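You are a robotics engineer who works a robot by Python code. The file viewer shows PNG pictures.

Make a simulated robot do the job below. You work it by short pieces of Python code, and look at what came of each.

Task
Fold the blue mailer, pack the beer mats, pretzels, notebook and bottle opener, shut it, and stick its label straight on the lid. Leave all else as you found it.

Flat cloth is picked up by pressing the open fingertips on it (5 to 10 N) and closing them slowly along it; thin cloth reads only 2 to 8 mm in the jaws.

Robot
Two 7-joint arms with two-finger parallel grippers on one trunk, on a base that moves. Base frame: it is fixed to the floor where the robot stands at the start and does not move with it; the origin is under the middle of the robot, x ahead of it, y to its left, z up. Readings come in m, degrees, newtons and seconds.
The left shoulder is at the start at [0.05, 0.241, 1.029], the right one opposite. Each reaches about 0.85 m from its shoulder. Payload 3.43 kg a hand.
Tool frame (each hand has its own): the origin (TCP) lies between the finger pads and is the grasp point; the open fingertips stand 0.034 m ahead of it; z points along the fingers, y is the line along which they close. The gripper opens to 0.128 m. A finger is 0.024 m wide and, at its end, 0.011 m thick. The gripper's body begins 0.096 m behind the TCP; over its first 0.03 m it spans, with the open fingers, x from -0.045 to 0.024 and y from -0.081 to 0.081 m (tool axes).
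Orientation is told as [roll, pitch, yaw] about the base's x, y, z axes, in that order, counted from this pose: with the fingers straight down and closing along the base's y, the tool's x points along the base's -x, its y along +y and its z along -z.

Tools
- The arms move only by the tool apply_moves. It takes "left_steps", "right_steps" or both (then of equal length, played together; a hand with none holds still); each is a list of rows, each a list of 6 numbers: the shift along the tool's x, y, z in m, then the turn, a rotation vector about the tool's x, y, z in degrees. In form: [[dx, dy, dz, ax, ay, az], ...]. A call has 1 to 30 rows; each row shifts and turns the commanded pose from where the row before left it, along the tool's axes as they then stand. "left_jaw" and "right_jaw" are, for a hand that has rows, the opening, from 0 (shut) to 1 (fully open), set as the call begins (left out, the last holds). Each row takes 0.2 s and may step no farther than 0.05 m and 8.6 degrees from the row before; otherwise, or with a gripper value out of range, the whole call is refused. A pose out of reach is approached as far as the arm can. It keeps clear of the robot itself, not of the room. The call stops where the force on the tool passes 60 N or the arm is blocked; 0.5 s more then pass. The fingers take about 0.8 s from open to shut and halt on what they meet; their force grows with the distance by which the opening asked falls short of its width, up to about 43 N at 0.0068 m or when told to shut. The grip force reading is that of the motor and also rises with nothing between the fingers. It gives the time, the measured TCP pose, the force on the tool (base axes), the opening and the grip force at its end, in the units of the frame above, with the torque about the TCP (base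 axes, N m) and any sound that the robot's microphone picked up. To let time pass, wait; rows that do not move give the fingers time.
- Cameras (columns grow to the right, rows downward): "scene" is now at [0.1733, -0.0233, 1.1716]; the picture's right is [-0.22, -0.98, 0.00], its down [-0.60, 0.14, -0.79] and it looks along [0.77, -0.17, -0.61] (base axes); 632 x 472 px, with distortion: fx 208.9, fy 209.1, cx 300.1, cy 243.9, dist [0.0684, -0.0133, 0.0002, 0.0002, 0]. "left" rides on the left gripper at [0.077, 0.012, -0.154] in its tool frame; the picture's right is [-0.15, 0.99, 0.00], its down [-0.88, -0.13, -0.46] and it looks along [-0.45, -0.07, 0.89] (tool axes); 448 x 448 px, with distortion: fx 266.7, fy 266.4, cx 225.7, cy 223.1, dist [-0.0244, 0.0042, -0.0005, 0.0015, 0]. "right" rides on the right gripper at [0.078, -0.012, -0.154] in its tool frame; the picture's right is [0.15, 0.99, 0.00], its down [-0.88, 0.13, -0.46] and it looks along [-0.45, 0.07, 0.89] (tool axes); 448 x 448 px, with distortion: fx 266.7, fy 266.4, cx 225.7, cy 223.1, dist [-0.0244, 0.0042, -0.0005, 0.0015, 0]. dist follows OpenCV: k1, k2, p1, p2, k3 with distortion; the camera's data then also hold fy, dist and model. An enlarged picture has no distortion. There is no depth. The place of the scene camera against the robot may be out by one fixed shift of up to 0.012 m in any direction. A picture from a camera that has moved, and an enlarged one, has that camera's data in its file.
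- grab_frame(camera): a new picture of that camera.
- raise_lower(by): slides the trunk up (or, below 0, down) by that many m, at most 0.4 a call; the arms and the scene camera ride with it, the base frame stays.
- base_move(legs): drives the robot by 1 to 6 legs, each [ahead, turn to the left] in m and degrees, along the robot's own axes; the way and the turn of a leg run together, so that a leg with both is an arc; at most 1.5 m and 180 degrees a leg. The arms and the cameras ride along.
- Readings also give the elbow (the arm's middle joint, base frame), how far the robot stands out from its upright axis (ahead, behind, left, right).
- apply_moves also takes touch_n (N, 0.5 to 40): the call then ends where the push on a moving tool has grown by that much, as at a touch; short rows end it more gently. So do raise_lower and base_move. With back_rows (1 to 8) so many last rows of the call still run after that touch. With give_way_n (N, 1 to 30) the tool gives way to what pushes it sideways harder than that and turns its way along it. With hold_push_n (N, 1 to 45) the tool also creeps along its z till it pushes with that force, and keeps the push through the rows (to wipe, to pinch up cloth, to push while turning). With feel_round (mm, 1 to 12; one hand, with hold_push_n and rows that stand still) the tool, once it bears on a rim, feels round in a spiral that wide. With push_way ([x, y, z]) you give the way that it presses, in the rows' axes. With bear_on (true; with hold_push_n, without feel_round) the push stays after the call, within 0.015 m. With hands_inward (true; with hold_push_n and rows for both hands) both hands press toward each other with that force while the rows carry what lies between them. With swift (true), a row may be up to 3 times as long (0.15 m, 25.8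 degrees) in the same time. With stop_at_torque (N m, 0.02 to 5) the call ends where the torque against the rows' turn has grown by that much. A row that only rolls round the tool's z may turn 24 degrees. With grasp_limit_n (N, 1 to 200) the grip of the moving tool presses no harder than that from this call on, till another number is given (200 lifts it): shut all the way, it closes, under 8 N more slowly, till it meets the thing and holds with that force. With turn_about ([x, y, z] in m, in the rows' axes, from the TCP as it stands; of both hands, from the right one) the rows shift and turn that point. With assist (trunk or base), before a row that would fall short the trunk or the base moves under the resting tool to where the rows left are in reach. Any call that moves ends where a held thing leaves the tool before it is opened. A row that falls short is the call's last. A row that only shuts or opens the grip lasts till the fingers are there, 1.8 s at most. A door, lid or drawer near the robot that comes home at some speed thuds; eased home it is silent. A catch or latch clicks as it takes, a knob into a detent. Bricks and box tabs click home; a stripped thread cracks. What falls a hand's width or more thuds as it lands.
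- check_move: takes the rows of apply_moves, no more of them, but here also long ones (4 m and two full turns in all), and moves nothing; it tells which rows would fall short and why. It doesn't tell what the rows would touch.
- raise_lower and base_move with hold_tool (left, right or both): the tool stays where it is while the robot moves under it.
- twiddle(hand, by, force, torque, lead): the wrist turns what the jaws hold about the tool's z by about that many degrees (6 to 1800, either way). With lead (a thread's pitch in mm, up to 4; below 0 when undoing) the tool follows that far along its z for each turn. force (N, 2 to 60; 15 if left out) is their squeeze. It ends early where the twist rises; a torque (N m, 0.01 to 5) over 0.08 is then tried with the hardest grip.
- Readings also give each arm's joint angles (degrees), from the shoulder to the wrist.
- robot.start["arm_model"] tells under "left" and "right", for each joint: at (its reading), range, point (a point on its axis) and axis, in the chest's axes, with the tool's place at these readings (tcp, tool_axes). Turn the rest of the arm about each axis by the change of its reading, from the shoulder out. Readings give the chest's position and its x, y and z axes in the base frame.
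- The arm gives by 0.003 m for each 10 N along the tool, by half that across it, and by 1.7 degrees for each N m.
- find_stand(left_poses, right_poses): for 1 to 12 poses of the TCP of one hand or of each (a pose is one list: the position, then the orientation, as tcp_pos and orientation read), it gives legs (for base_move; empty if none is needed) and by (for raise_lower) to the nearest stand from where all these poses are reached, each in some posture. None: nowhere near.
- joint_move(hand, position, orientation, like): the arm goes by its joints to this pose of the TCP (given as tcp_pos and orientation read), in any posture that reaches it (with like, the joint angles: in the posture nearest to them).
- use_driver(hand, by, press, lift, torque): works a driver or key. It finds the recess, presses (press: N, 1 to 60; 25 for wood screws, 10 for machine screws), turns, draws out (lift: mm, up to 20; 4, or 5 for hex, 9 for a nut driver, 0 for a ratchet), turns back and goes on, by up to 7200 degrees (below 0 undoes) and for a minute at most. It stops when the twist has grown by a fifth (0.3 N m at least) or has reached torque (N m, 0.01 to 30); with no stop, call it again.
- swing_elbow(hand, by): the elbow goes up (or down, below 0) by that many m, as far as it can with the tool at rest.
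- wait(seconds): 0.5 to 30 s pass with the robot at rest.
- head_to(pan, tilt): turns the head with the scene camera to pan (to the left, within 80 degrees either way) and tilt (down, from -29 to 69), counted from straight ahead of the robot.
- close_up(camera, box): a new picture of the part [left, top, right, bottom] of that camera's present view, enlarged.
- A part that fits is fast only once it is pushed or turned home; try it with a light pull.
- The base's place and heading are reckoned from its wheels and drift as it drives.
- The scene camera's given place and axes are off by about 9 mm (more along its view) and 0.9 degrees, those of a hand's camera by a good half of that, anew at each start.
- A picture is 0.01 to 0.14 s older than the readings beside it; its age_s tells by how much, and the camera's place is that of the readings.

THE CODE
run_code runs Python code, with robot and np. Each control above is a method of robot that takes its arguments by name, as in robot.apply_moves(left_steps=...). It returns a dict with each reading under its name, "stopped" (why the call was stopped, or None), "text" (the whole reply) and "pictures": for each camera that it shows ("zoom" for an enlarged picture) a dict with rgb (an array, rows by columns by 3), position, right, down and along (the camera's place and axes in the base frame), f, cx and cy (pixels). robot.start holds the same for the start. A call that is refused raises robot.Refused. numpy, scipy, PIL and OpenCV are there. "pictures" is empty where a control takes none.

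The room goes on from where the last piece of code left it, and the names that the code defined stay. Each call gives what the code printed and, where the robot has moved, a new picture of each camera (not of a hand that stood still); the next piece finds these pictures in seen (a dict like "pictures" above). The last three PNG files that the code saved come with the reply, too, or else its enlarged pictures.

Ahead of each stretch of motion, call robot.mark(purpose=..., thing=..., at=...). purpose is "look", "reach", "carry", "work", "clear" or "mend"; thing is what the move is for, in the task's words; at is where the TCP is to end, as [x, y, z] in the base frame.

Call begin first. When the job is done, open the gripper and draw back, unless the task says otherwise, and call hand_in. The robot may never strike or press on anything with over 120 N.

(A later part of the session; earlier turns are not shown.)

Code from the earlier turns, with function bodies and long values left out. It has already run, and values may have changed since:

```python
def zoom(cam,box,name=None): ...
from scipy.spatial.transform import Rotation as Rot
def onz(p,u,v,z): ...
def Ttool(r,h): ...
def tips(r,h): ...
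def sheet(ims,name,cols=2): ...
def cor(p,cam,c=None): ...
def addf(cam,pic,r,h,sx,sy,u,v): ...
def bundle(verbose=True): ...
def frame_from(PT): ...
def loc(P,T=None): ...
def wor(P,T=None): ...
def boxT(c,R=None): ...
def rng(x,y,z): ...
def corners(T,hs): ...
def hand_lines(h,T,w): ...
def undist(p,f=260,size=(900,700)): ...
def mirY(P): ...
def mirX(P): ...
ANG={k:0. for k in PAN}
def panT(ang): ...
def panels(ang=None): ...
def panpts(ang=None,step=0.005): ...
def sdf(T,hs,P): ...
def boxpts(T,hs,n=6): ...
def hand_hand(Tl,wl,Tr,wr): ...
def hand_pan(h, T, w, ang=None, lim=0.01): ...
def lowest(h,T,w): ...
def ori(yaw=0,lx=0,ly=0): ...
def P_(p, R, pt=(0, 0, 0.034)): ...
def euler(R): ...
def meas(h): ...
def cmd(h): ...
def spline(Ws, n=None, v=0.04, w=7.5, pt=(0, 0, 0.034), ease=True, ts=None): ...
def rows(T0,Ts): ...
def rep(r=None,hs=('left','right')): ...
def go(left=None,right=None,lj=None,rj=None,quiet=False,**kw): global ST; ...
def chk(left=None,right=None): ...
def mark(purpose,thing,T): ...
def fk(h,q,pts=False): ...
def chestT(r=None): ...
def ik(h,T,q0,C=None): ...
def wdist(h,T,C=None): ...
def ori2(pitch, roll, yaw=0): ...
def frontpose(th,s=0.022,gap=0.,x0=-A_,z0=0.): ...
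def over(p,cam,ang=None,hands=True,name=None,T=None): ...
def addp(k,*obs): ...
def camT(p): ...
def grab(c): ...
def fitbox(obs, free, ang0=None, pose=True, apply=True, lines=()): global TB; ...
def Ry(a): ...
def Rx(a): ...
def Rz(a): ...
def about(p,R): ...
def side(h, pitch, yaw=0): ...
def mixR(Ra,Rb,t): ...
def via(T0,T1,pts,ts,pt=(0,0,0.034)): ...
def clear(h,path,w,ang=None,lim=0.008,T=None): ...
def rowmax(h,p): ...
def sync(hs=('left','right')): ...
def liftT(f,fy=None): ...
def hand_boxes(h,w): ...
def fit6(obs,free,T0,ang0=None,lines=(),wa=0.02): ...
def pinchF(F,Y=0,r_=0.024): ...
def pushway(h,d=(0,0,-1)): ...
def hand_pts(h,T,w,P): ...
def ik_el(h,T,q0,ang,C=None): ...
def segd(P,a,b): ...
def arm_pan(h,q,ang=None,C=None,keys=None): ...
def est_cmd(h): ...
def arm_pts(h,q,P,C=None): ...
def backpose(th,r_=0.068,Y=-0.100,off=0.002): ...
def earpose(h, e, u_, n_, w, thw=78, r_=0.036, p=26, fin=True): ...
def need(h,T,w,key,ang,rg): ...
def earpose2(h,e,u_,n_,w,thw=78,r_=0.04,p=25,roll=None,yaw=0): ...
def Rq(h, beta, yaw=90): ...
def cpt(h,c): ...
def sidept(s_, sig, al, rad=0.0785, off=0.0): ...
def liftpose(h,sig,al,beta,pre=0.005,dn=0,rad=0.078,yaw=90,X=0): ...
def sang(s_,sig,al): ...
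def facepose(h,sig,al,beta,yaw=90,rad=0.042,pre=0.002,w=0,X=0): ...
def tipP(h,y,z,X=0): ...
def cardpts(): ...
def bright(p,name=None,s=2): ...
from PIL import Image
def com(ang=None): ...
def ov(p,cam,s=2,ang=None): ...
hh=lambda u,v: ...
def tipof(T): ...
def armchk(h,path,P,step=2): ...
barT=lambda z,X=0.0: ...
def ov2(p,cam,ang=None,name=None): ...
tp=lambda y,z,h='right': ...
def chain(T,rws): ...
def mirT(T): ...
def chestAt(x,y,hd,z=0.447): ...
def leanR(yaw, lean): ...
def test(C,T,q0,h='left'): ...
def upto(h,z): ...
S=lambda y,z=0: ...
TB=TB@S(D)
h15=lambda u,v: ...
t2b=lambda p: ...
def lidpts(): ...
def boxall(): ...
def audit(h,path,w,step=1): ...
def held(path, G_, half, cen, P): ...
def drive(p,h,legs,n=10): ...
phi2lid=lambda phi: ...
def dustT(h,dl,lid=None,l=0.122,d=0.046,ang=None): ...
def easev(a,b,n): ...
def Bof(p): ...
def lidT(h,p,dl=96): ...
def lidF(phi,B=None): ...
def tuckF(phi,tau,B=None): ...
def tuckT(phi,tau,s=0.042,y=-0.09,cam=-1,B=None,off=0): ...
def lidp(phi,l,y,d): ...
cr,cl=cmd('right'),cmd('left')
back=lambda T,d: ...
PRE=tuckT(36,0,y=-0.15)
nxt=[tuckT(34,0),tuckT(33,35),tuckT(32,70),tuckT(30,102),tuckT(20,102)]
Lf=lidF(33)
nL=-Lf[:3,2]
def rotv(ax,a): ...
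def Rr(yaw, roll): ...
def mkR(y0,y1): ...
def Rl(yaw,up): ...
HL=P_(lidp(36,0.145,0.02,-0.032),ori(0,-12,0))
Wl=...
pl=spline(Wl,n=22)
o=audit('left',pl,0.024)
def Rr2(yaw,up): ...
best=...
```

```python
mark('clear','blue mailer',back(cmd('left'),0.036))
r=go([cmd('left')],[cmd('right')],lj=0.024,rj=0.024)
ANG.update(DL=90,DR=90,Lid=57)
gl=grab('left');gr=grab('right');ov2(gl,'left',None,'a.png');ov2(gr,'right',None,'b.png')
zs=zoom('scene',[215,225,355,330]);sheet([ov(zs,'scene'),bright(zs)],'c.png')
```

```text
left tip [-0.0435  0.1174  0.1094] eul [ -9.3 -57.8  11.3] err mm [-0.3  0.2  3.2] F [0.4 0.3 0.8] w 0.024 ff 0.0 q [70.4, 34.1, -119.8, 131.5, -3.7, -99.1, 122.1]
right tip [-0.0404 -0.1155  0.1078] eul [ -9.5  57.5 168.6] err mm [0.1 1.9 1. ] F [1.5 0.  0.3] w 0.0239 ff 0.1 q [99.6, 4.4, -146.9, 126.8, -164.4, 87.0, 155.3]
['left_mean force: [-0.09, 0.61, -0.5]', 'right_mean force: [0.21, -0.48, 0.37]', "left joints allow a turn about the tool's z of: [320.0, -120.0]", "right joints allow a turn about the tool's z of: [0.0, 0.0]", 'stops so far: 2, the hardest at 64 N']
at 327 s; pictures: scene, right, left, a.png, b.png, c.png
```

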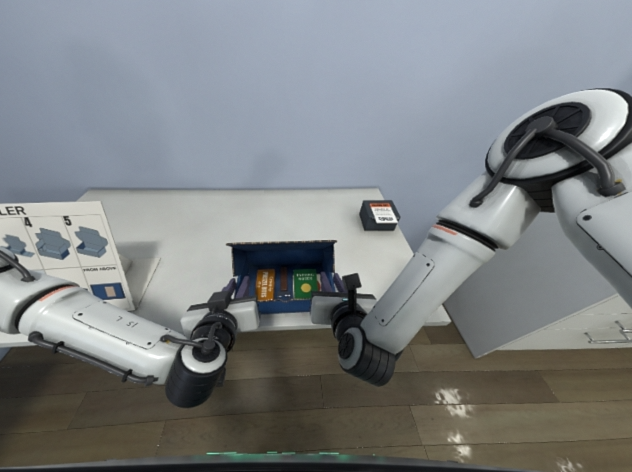

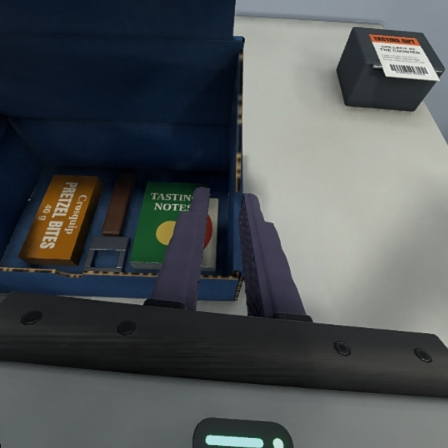

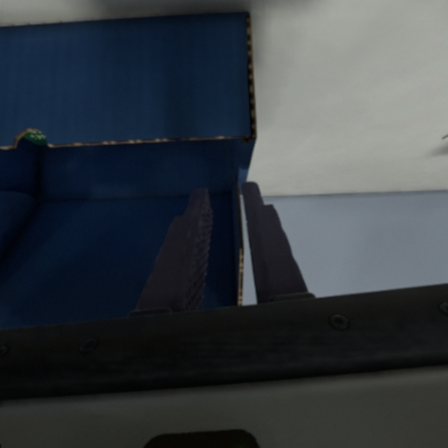

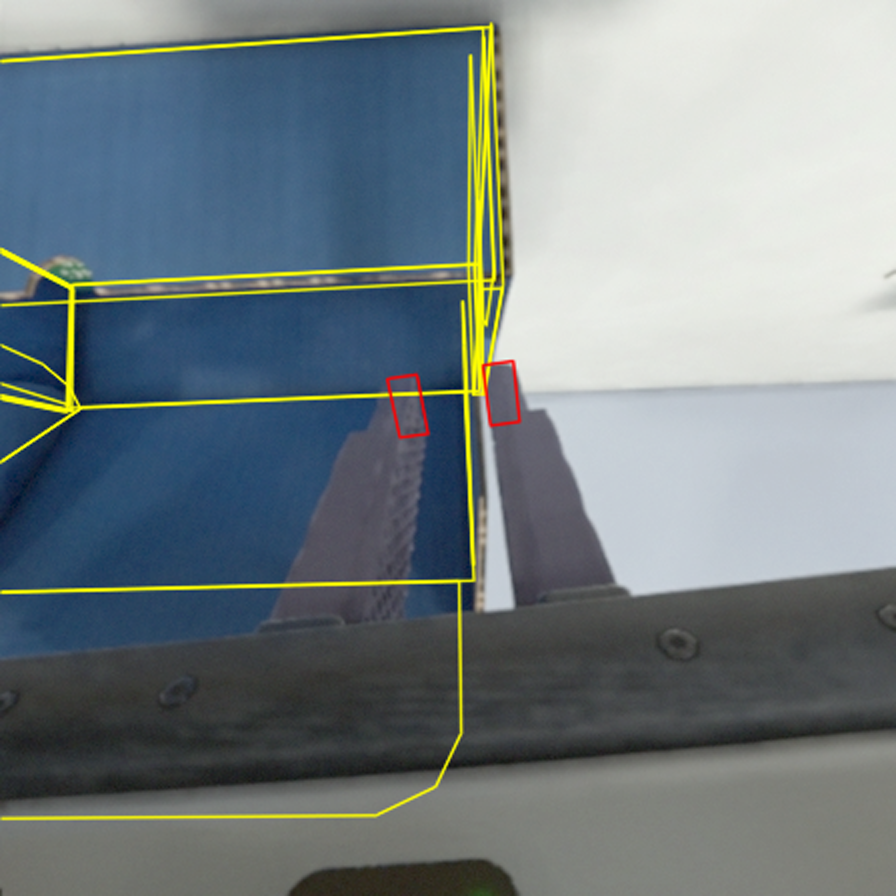

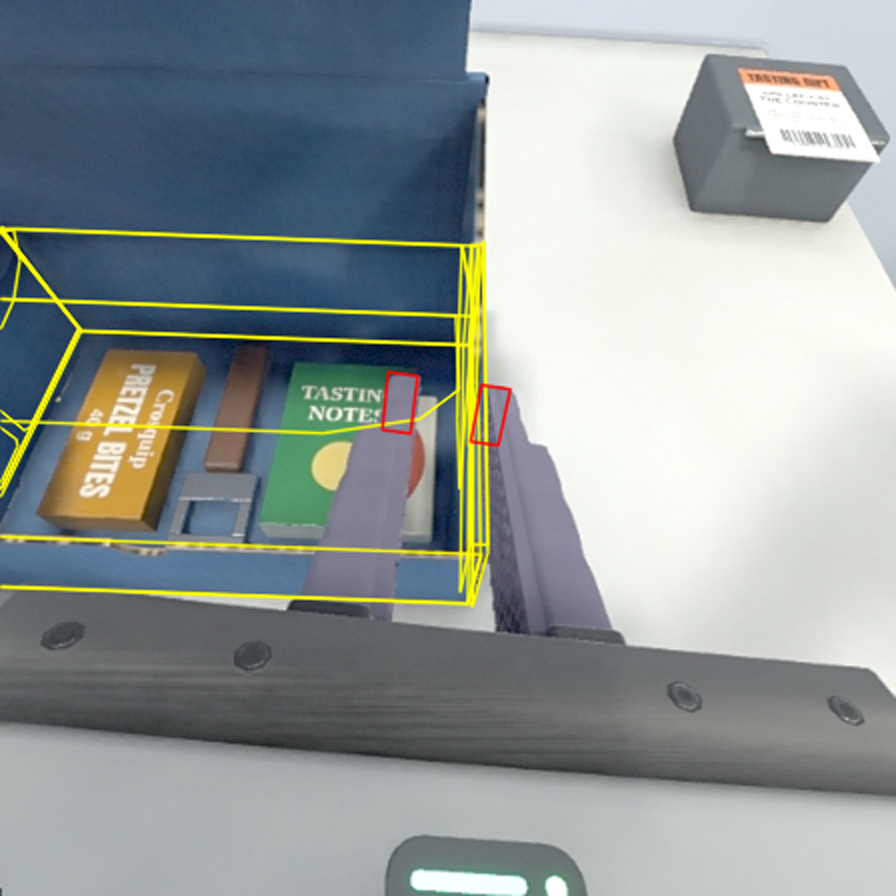

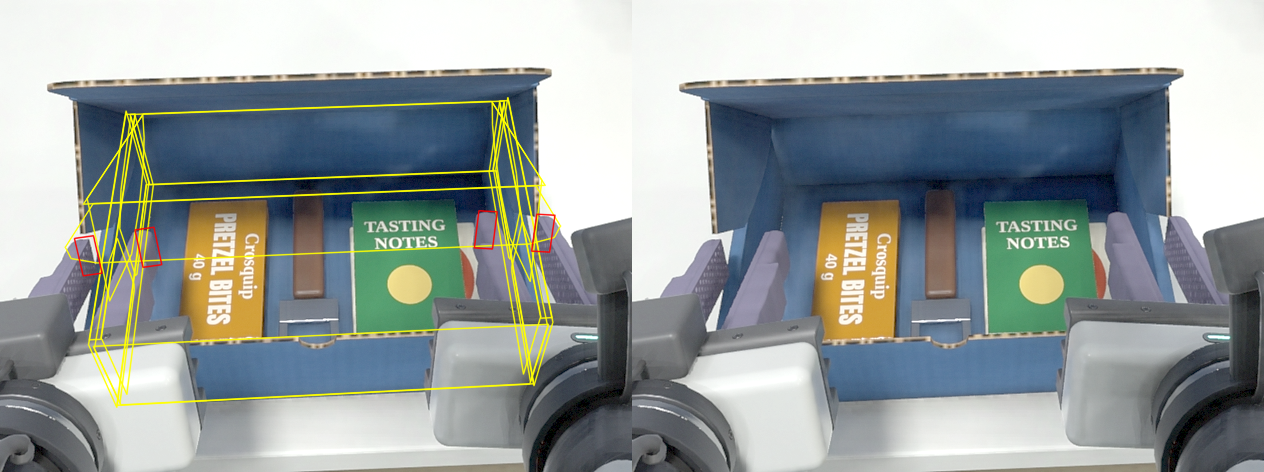

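```python
zl=zoom('left',[130,0,330,320]);zr=zoom('right',[130,0,330,310]);zs2=zoom('scene',[215,228,265,310]);zs3=zoom('scene',[305,225,355,307])
sheet([bright(zs2),bright(zs3)],'a.png');sheet([bright(zl),bright(zr)],'b.png')
obs=[('scene',zs,709-632,103,'Lid',(0.337,0.122)),('scene',zs,1168-632,87,'Lid',(0.337,-0.122)),('scene',zs,716-632,230,'DL',(0.305,0.194)),('scene',zs,1170-632,214,'DR',(0.305,-0.194)),
('right',gr,*hh(487,75),'Lid',(0.337,-0.122)),('left',gl,*hh(499,24),'base',(-0.088,0.136,-0.0025)),('left',gl,*hh(511,275),'base',(-0.088,0.136,0.0835)),('left',gl,*hh(482,499),'DL',(0.305,0.194)),('right',gr,*hh(476,600),'base',(-0.088,-0.136,-0.0025)),
('scene',zs,787-632,184,'base',(0.0855,0.1257)),('scene',zs,948-632,343,'F',(-0.162,0,-0.00125))]
ln=[('scene',zs,760-632,81,'T',(0.411,0.098),(0.411,-0.098)),('scene',zs,1110-632,72,'T',(0.411,0.098),(0.411,-0.098)),('scene',zs,850-632,342,'F',(-0.169,0.1,-0.00125),(-0.169,-0.1,-0.00125)),('scene',zs,1050-632,334,'F',(-0.169,0.1,-0.00125),(-0.169,-0.1,-0.00125)),
('scene',zs,860-632,400,'base',(-0.088,0.1,-0.0025),(-0.088,-0.1,-0.0025)),('scene',zs,1050-632,394,'base',(-0.088,0.1,-0.0025),(-0.088,-0.1,-0.0025)),('left',gl,*hh(200,290),'F',(-0.169,0.1,-0.00125),(-0.169,-0.1,-0.00125))]
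fitbox(obs,['Lid','DL','DR','T','F'],ang0={'Lid':33,'B':89},lines=ln,apply=True)
```

```text
shift [ 0.0014  0.0005 -0.0941] {'Lid': np.float64(39.8), 'DL': np.float64(86.2), 'DR': np.float64(88.8), 'T': np.float64(-1.1), 'F': np.float64(87.3)} res mm [-0.2 -3.   2.9 -2.8  1.   1.  -0.  -0.3 -0.8  0.5  0.5 -1.7  0.6  3.3  1.3 -3.  -0.4  2.6  0.6 -0.4  4.   0.1  0.6 -0.6  0.4 -0.4  0.3 -1.9 -0.2]
at 327 s; pictures: a.png, b.png
```

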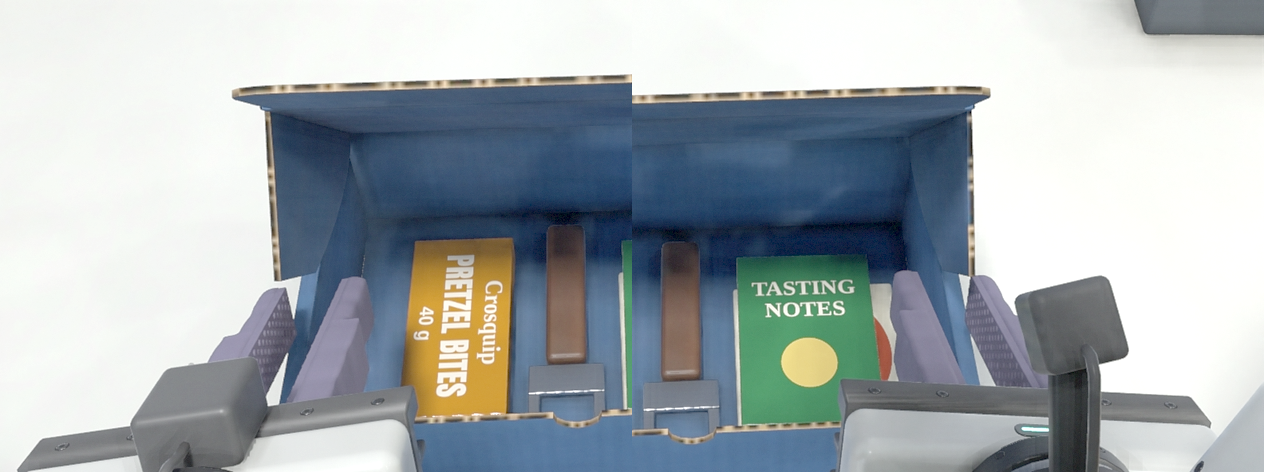

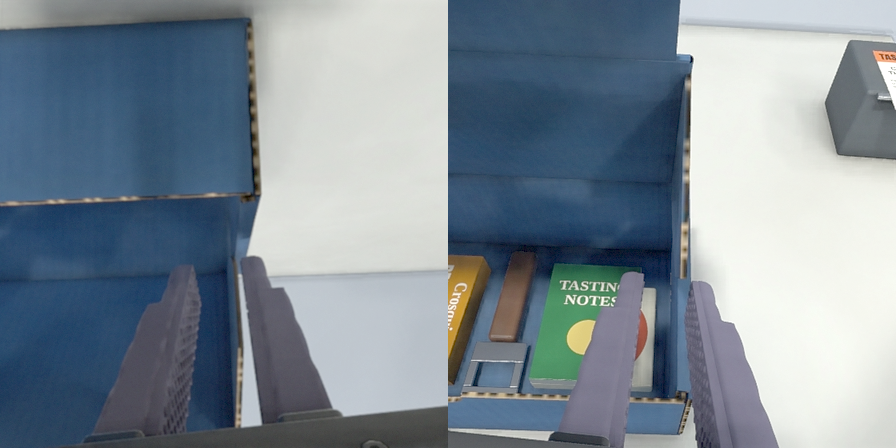

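```python
ANG.update(T=0,DL=87,DR=88);phiN=180-ANG['B']-ANG['Lid'];print(phiN)
cl,cr=cmd('left'),cmd('right');wL=0.05
def pressT(phi,pre=0.0,l=0.095,y=0.015):return P_(lidp(phi,l,y,-0.00125+pre),ori(0,0,0),(0.012,0,0.034))
HL=pressT(phiN,-0.01)
Wl=[cl,P_((-0.07,0.122,0.124),Rl(1,0)),P_((-0.073,0.165,0.13),Rl(8,2)),P_((-0.035,0.205,0.148),Rl(6,16)),P_((0.025,0.205,0.175),Rl(0,40)),P_((0.065,0.15,0.19),ori(0,-3,0)),P_((0.062,0.06,0.182),ori(0,0,0)),HL]
pl=spline(Wl,n=21)
PRE=tuckT(33,0,y=-0.152)
Rm=Rr2(-2,28)
Wr=[cr,P_((-0.068,-0.121,0.124),Rr2(-1,0.5)),P_((-0.072,-0.158,0.128),Rr2(-8,2)),P_((-0.052,-0.188,0.138),Rr2(-6,13)),P_((-0.048,-0.198,0.158),Rm),P_((-0.073,-0.187,0.184),mixR(Rm,PRE[:3,:3],0.62)),PRE]
pr=spline(Wr,n=21)
print(np.linalg.norm(np.array(rows(cr,pr))[:,3:],axis=1).max().round(1),np.linalg.norm(np.array(rows(cl,pl))[:,:3],axis=1).max().round(3))
print(clear('left',pl[:6],0.024,lim=0.015),clear('left',pl[6:],wL,lim=0.015),clear('right',pr,0.024,lim=0.015))
nxtR=[PRE,PRE,tuckT(33,0),tuckT(33,35),tuckT(32,70),tuckT(31,102),tuckT(20,102)];nxtL=[pressT(42),pressT(33),pressT(33),pressT(33),pressT(32),pressT(31),pressT(20)]
print(chk(pl+nxtL,pr+nxtR));o=audit('left',pl,wL);o=audit('right',pr,0.024)
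```

```text
51.232052370023354
7.4 0.028
{'DL': (0.0104, 'tip-', 2)} {'Lid': (0.0105, 'tip+', 14)} {'DR': (0.0108, 'tip-', 1)}
every row is in reach
arm-card 0.211 arm-lid 0.072 hand-card 0.179 hand-lid 0.011 wd 0.241..0.542 ikerr 0.0 q end [ 80.   9. -75.  63.  75. -97.  55.]
arm-card 0.562 arm-lid 0.092 hand-card 0.521 hand-lid 0.011 wd 0.269..0.496 ikerr 0.0 q end [ 55.  57. -86.  79.  -4.  71.   3.]
at 327 s; pictures: scene
```

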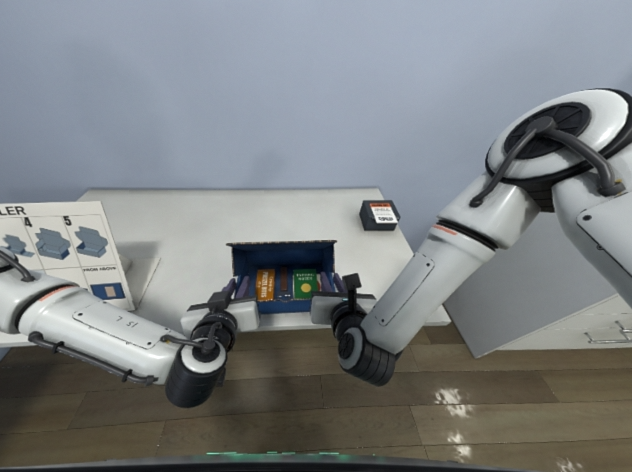

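```python
wL=0.04;c_=clear('left',pl,wL,lim=0.015);print(c_);assert min(v[0] for v in c_.values())>0.006
mark('reach','blue mailer',HL)
r=go(pl,pr,lj=wL,rj=0.028)
gl=grab('left');gr=grab('right');ov2(gl,'left',None,'a.png');ov2(gr,'right',None,'b.png')
```

```text
{'DL': (0.0098, 'tip-', 2), 'Lid': (0.0105, 'tip+', 20)}
left tip [0.046  0.0155 0.1621] eul [ 0.3 -0.3  0.2] err mm [-3.5  0.3  0.9] F [-1.   0.5  0.3] w 0.0397 ff 0.1 q [90.9, 10.5, -95.1, 65.0, 92.5, -86.0, 58.4]
right tip [-0.0888 -0.1531  0.1949] eul [ -90.3  -32.7 -179.8] err mm [ 0.1 -1.1 -0.2] F [ 0.1  0.2 -0.1] w 0.0275 ff 0.1 q [63.3, 56.9, -99.4, 78.7, 3.4, 71.9, -3.2]
["left joints allow a turn about the tool's z of: [230.0, -110.0]", "right joints allow a turn about the tool's z of: [190.0, -200.0]", 'stops so far: 2, the hardest at 64 N']
at 331 s; pictures: scene, right, left, a.png, b.png
```

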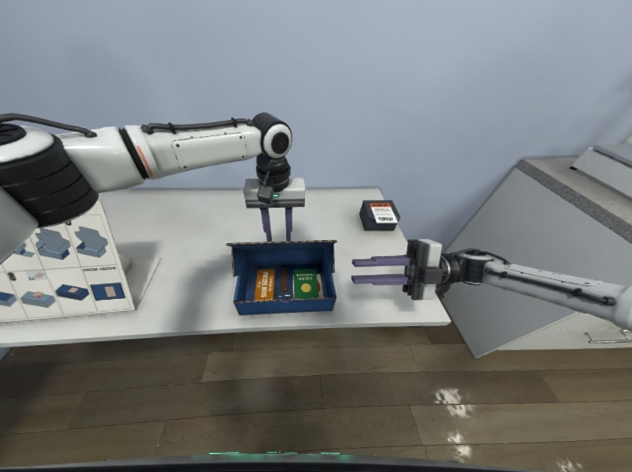

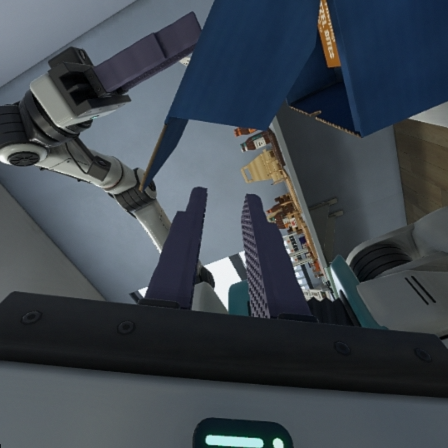

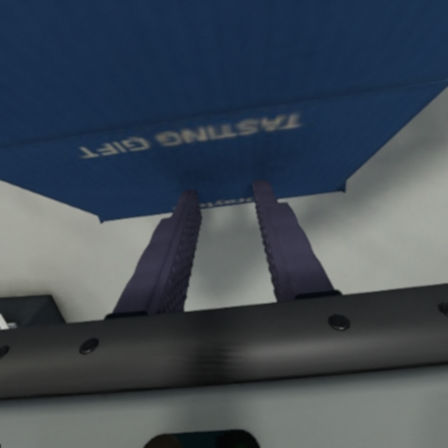

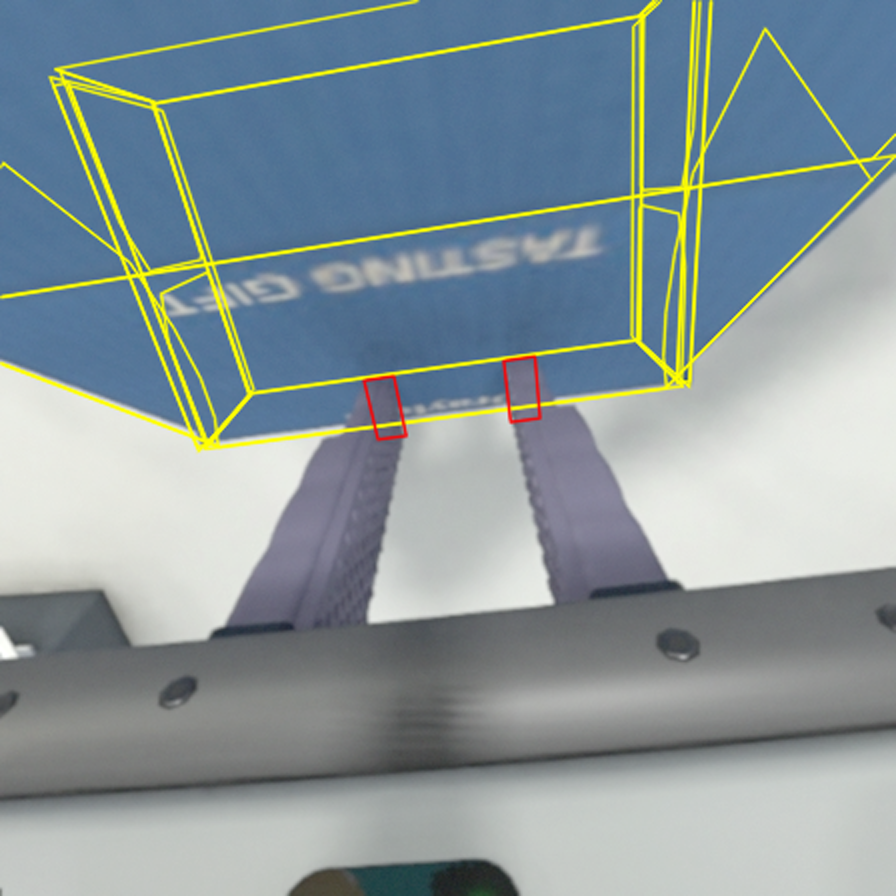

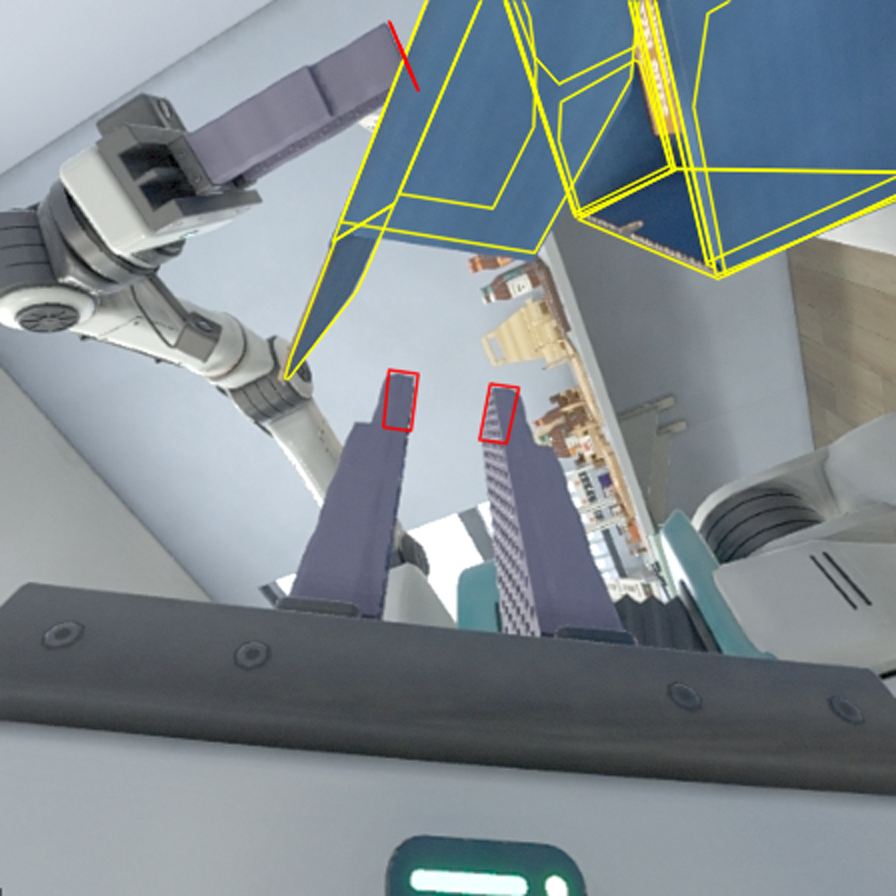

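```python
pl=[pressT(phiN,-0.003)]+[pressT(p) for p in easev(phiN,33,7)]
mark('work','blue mailer',pl[-1])
r=go(left=pl,touch_n=12)
ANG['Lid']=180-33-ANG['B']
gl=grab('left');gr=grab('right');ov2(gr,'right',None,'b.png');bright(gr,'a.png',2)
zs=zoom('scene',[215,225,355,330]);sheet([ov(zs,'scene'),bright(zs)],'c.png')
```

```text
left tip [0.0198 0.0162 0.1335] eul [ 0.1 -0.4  0.2] err mm [-1.6  1.1  0.7] F [1.8 0.1 0.4] w 0.0397 ff 0.1 q [89.4, 13.2, -97.8, 73.2, 91.3, -82.2, 64.0]
["left joints allow a turn about the tool's z of: [230.0, -110.0]", 'stops so far: 2, the hardest at 64 N']
at 334 s; pictures: scene, left, b.png, a.png, c.png
```

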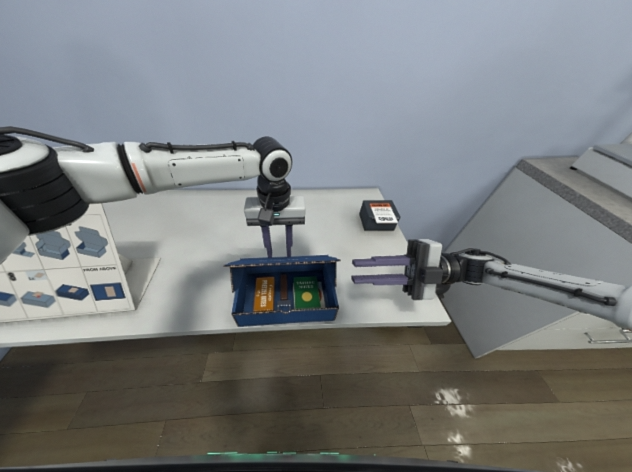

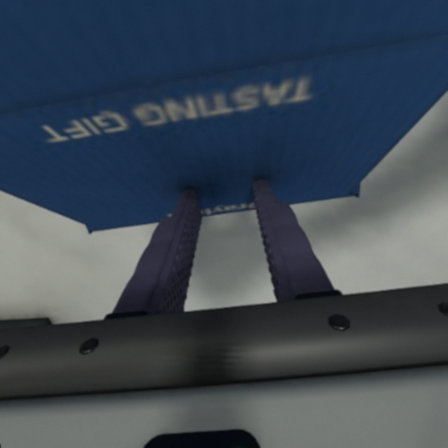

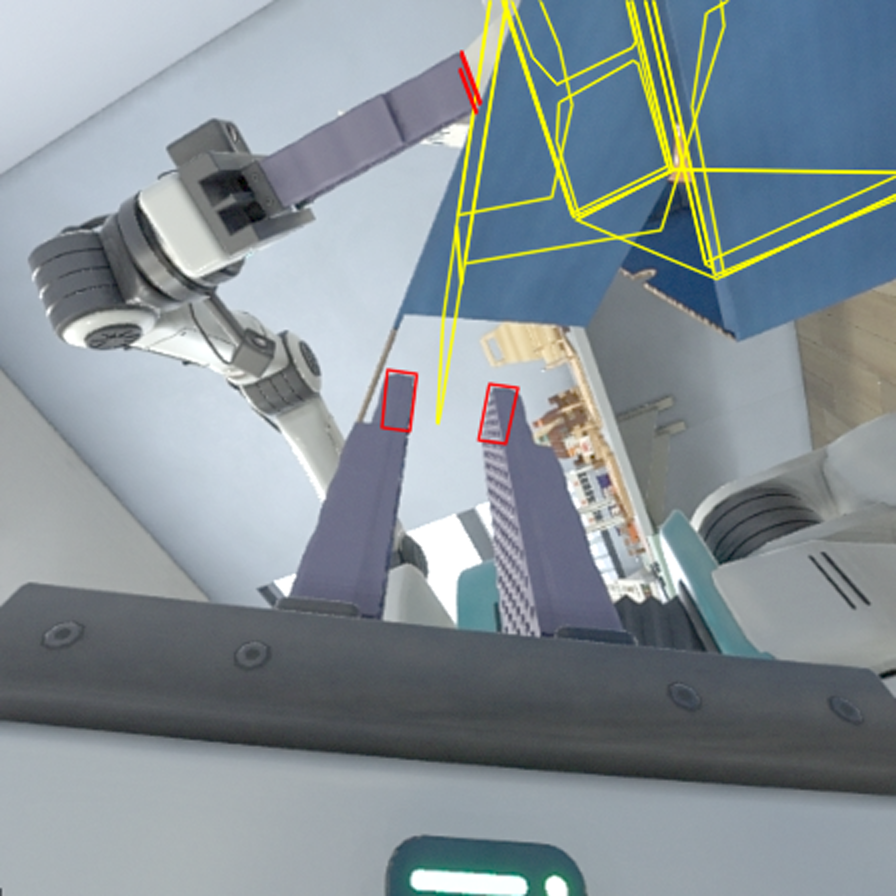

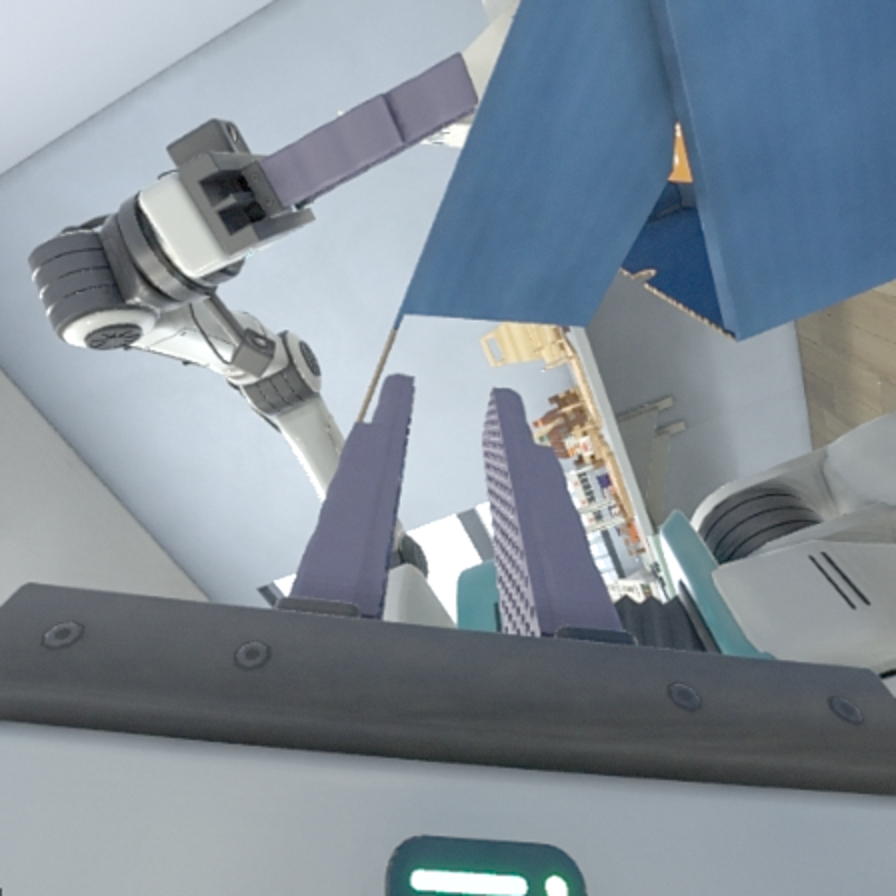

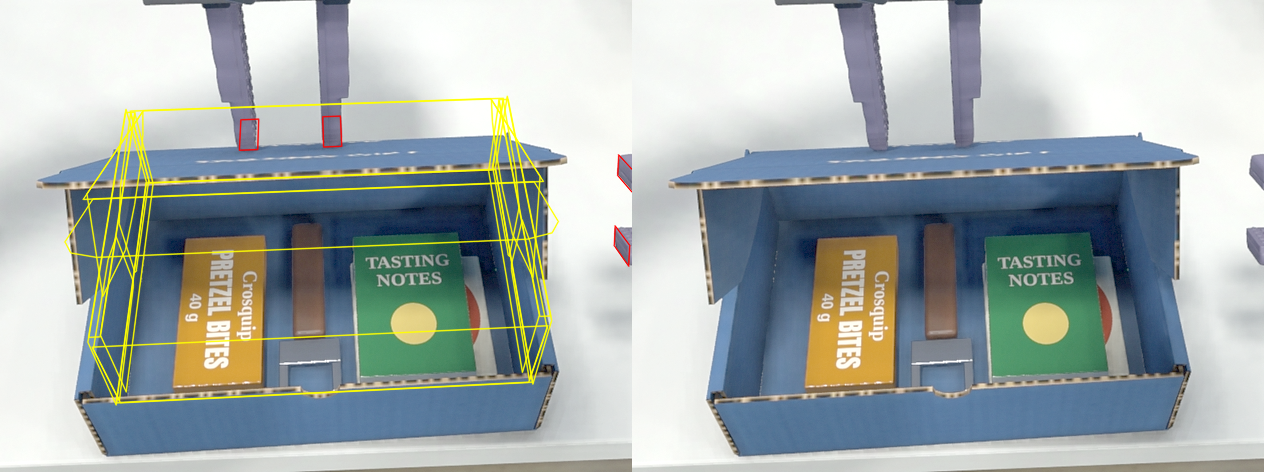

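```python
TBprev=TB.copy()
obs=[('scene',zs,713-632,402,'F',(-0.169,0.131,-0.00125)),('scene',zs,1183-632,370,'F',(-0.169,-0.131,-0.00125)),('scene',zs,737-632,457,'base',(-0.088,0.135,-0.0025)),('scene',zs,1168-632,428,'base',(-0.088,-0.135,-0.0025)),
('scene',zs,777-632,220,'base',(0.0855,0.1257)),('scene',zs,712-632,303,'DL',(0.305,0.194)),('scene',zs,1177-632,278,'DR',(0.305,-0.194)),
('right',gr,*hh(399,324),'Lid',(0.337,-0.122)),('right',gr,*hh(585,326),'DR',(0.305,-0.194)),('right',gr,*hh(739,338),'base',(-0.088,-0.136,0.0835)),('right',gr,*hh(622,269),'F',(-0.169,0.131,-0.00125)),
('left',gl,89,232,'base',(0.088,-0.136,0.0835)),('left',gl,357,195,'base',(0.088,0.136,0.0835))]
ln=[('scene',zs,760-632,181,'T',(0.411,0.098),(0.411,-0.098)),('scene',zs,1120-632,164,'T',(0.411,0.098),(0.411,-0.098)),('right',gr,*hh(361,420),'T',(0.337,-0.117),(0.392,-0.117))]
TB=TB@boxT((-0.033,0,0),np.eye(3))
fitbox(obs,['Lid','DL','DR','T','F','B'],ang0={'Lid':43},lines=ln,apply=True)
print(np.round(np.linalg.inv(TBprev)@TB,4));phiN=180-ANG['B']-ANG['Lid'];print(phiN)
TL=np.linalg.inv(lidF(phiN))@meas('left');print('left contact in lid frame',(TL[:3,3]+TL[:3,:3]@np.array([0.012,0,0.034])-[0.168,0,0]).round(4))
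print(tipof(meas('right')).round(4),tipof(tuckT(phiN,ANG['T'])).round(4))
ov2(gr,'right',None,'b.png');sheet([ov(zs,'scene'),ov(gl,'left')],'c.png')
q=cor(zs,'scene');print('table edge',[loc(onz(q,*uv,0.7796)).round(3) for uv in((30,456),(600,428))])
```

```text
shift [0.0023 0.003  0.944 ] {'Lid': np.float64(41.9), 'DL': np.float64(88.3), 'DR': np.float64(87.7), 'T': np.float64(-1.6), 'F': np.float64(88.1), 'B': np.float64(90.9)} res mm [ -0.6   0.4   1.6   1.   -0.4   0.7   2.2   0.1   0.2  -0.3   0.    1.6   0.2   0.2  -1.2   0.3   0.1  -1.3  -4.2   1.9 -31.8 -10.9  -0.6   4.3
   8.9   1.    0.6   0.    1.7]
[[ 0.9999 -0.0165  0.     -0.0307]
 [ 0.0165  0.9999  0.      0.003 ]
 [ 0.      0.      1.      0.    ]
 [ 0.      0.      0.      1.    ]]
47.132737113439994
left contact in lid frame [ 0.0709  0.0125 -0.0021]
[-0.0605 -0.1553  0.1947] [-0.0573 -0.09    0.2355]
table edge [array([-0.083,  0.181, -0.003]), array([-0.09 , -0.174, -0.003])]
at 334 s; pictures: b.png, c.png
```

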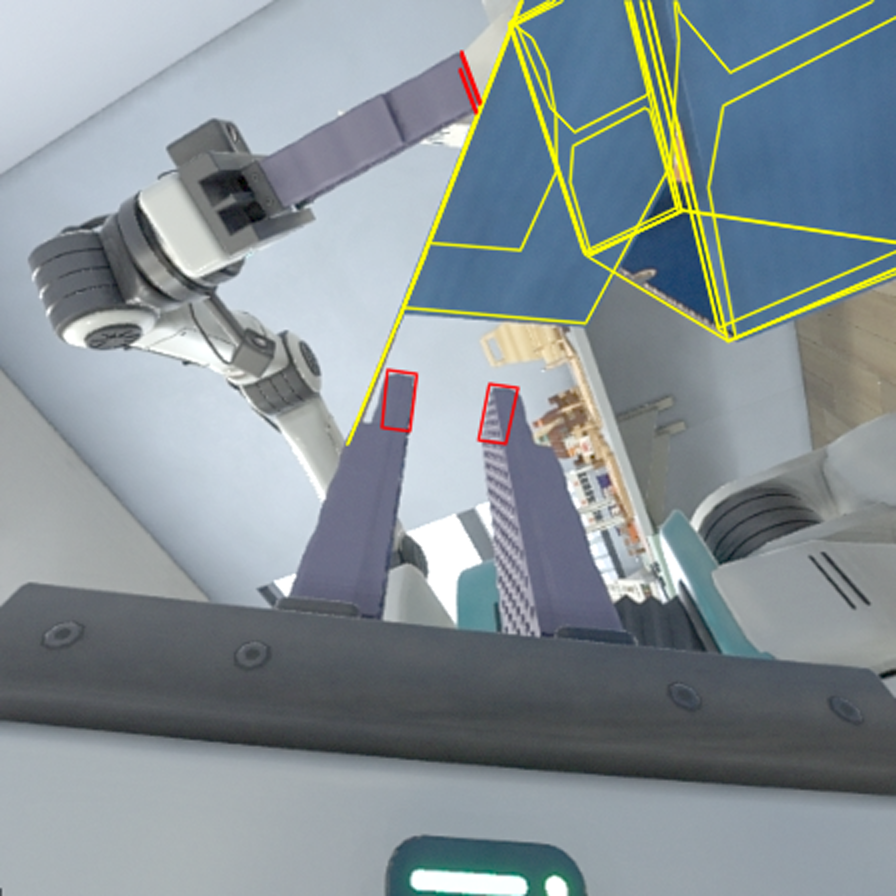

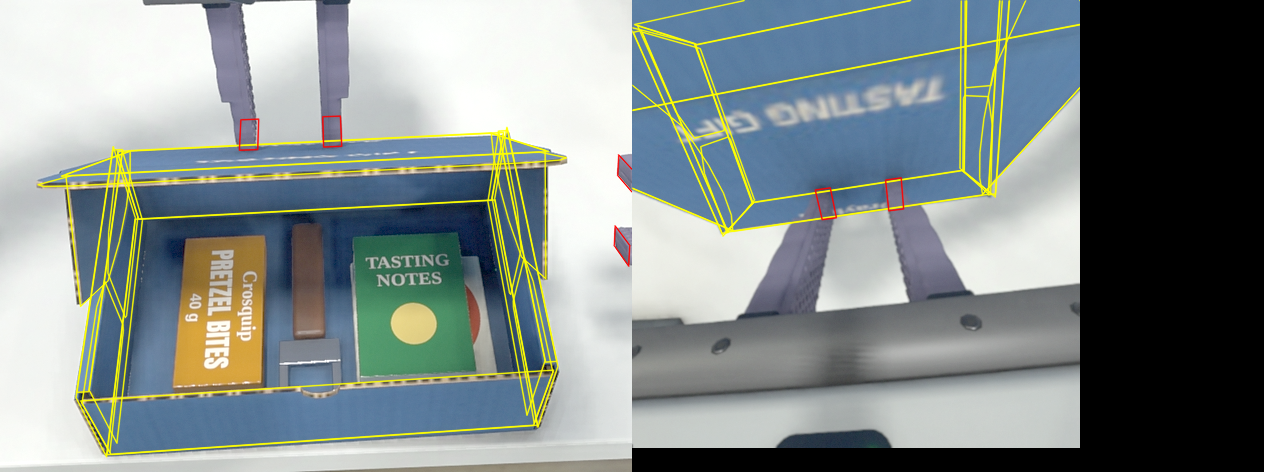

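```python
ANG['T']=-0.5
G=tuckT(phiN,ANG['T']);cr=cmd('right')
pr=spline([cr,tuckT(phiN-1.5,0,y=-0.148),tuckT(phiN,ANG['T'],y=-0.128),G],n=8,ts=[0,3,4.2,6.5])
print(clear('right',pr,0.028,lim=0.012),chk(None,pr))
mark('reach','blue mailer',G)
r=go(right=pr)
gr=grab('right');ov2(gr,'right',None,'b.png')
if np.linalg.norm(r['right_wrist_force'])<2.5:
    mark('work','blue mailer',G)
    r=go(right=[cmd('right')],rj=0.0)
    gr=grab('right');ov2(gr,'right',None,'a.png');rep(hs=['left'])
zs=zoom('scene',[215,225,355,330]);sheet([ov(zs,'scene'),bright(zs)],'c.png')
```

```text
{} every row is in reach
right tip [-0.0573 -0.0907  0.2355] eul [ -90.1  -47.4 -179.8] err mm [ 0.7 -0.7  0.6] F [ 0.1 -0.9  0.5] w 0.0275 ff 0.0 q [68.7, 55.2, -99.9, 89.7, 3.8, 60.1, 15.8]
["right joints allow a turn about the tool's z of: [180.0, -230.0]", 'stops so far: 2, the hardest at 64 N']
right tip [-0.0573 -0.0909  0.2356] eul [ -90.2  -47.5 -179.6] err mm [ 0.8 -0.9  0.6] F [-1.1 -0.3  1. ] w 0.0018 ff 43.2 q [68.6, 55.2, -99.9, 89.8, 4.0, 60.1, 15.7]
['left_mean force: [0.68, 0.02, 0.55]', 'right_mean force: [0.24, -0.03, -0.07]', "right joints allow a turn about the tool's z of: [180.0, -230.0]", 'stops so far: 2, the hardest at 64 N']
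left tip [0.0505 0.0125 0.1335] eul [ 0.1 -0.4 -0.7] err mm [-1.7  1.3  0.7] F [ 0.8 -0.7  1.1] w 0.0397 ff 0.1 q [89.4, 13.2, -97.8, 73.1, 91.3, -82.2, 63.9]
['left_mean force: [0.68, 0.02, 0.55]', 'right_mean force: [0.24, -0.03, -0.07]', "right joints allow a turn about the tool's z of: [180.0, -230.0]", 'stops so far: 2, the hardest at 64 N']
at 336 s; pictures: scene, right, b.png, a.png, c.png
```

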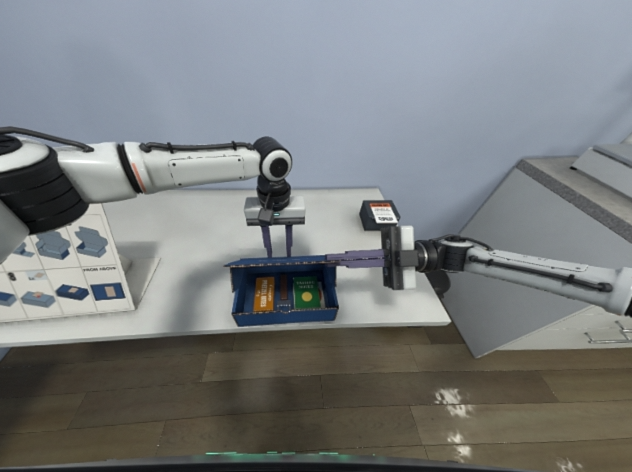

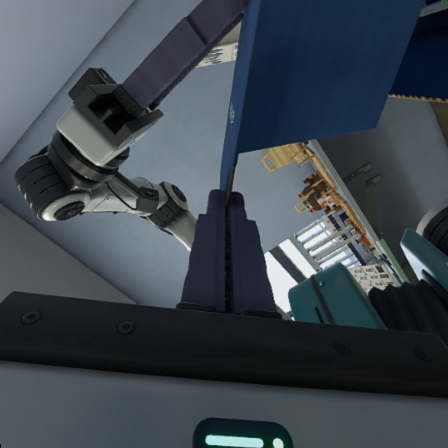

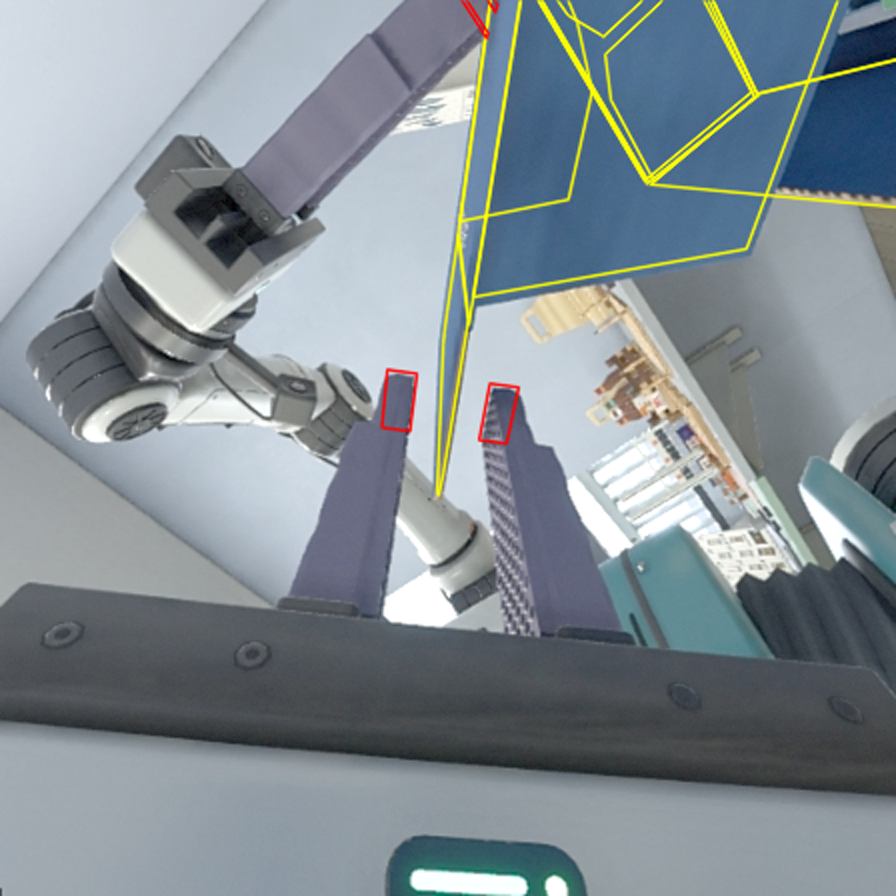

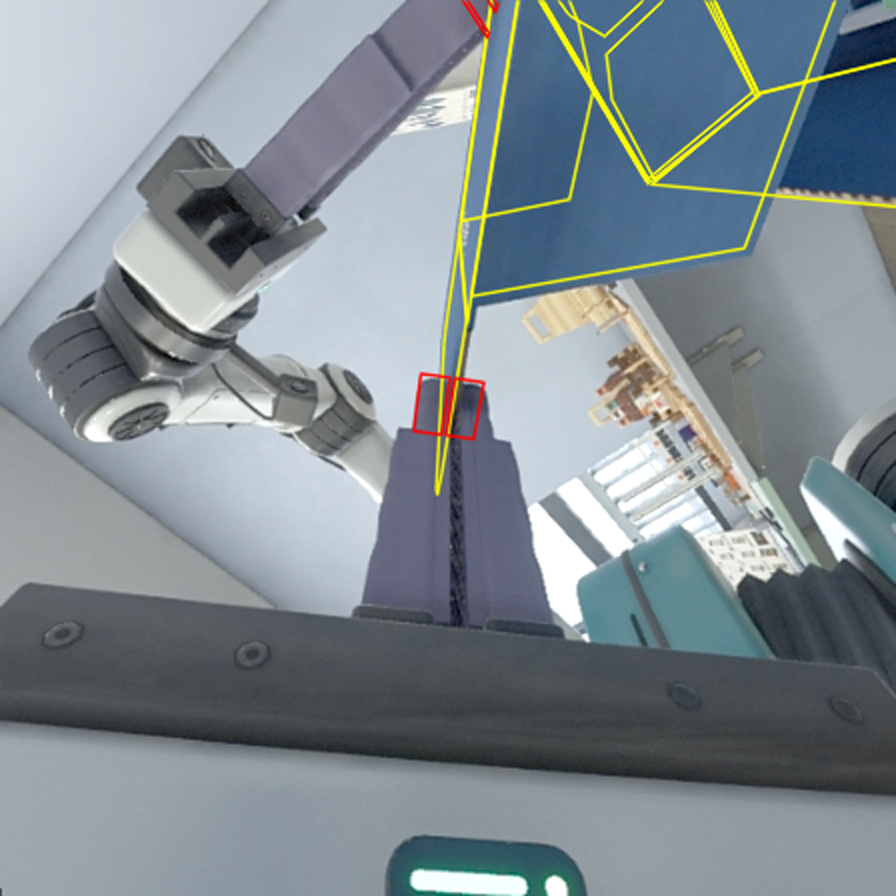

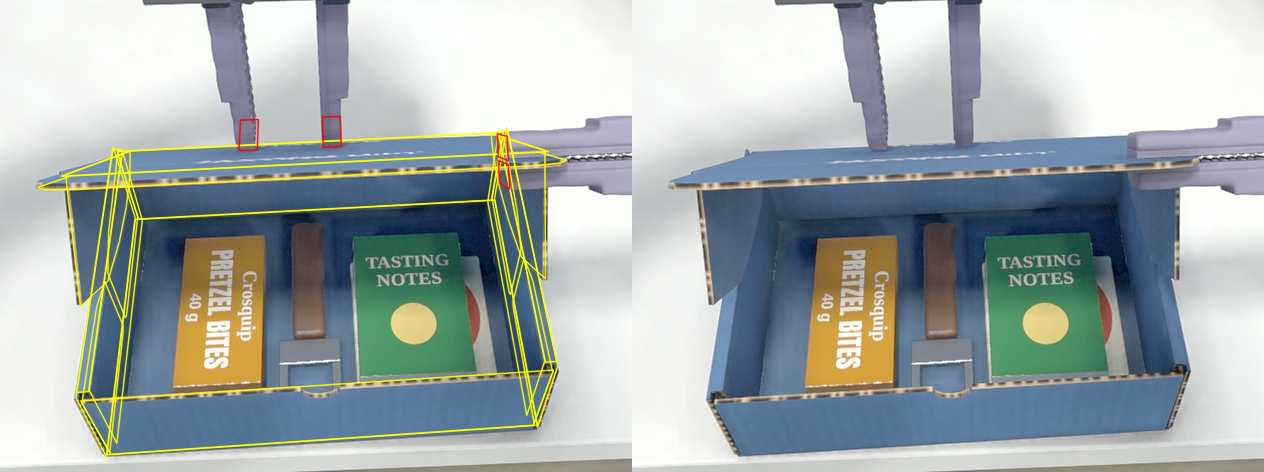

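```python
print(ANG, phiN)
print(np.round(TB,4))
rep()
```

```text
{'base': 0.0, 'F': np.float64(88.05455683656467), 'B': np.float64(90.94192394132145), 'Lid': np.float64(41.92533894523856), 'T': -0.5, 'DL': np.float64(88.30727414023856), 'EBL': 90, 'EFL': 90, 'SL': 90, 'ML': 90, 'IL': 90, 'DR': np.float64(87.69635383746012), 'EBR': 90, 'EFR': 90, 'SR': 90, 'MR': 90, 'IR': 90} 47.132737113439994
[[ 0.9646 -0.2638  0.      0.7189]
 [ 0.2638  0.9646  0.     -0.4682]
 [ 0.      0.      1.      0.7826]
 [ 0.      0.      0.      1.    ]]
left tip [0.0505 0.0125 0.1335] eul [ 0.1 -0.4 -0.7] err mm [-1.7  1.3  0.7] F [ 0.8 -0.7  1.1] w 0.0397 ff 0.1 q [89.4, 13.2, -97.8, 73.1, 91.3, -82.2, 63.9]
right tip [-0.0573 -0.0909  0.2356] eul [ -90.2  -47.5 -179.6] err mm [ 0.8 -0.9  0.6] F [-1.1 -0.3  1. ] w 0.0018 ff 43.2 q [68.6, 55.2, -99.9, 89.8, 4.0, 60.1, 15.7]
['left_mean force: [0.68, 0.02, 0.55]', 'right_mean force: [0.24, -0.03, -0.07]', "right joints allow a turn about the tool's z of: [180.0, -230.0]", 'stops so far: 2, the hardest at 64 N']
at 336 s; pictures: none, as the robot has not moved
```

```python
pS=grab('scene');zS=zoom('scene',[215,205,355,330]);pL=grab('left');pR=grab('right')
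ov2(zS,'scene',name='a.png')
Image.fromarray(np.hstack([ov(pL,'left'),ov(pR,'right')])).save('b.png')
bright(pS,'c.png',2)
```

```text
at 336 s; pictures: a.png, b.png, c.png
```

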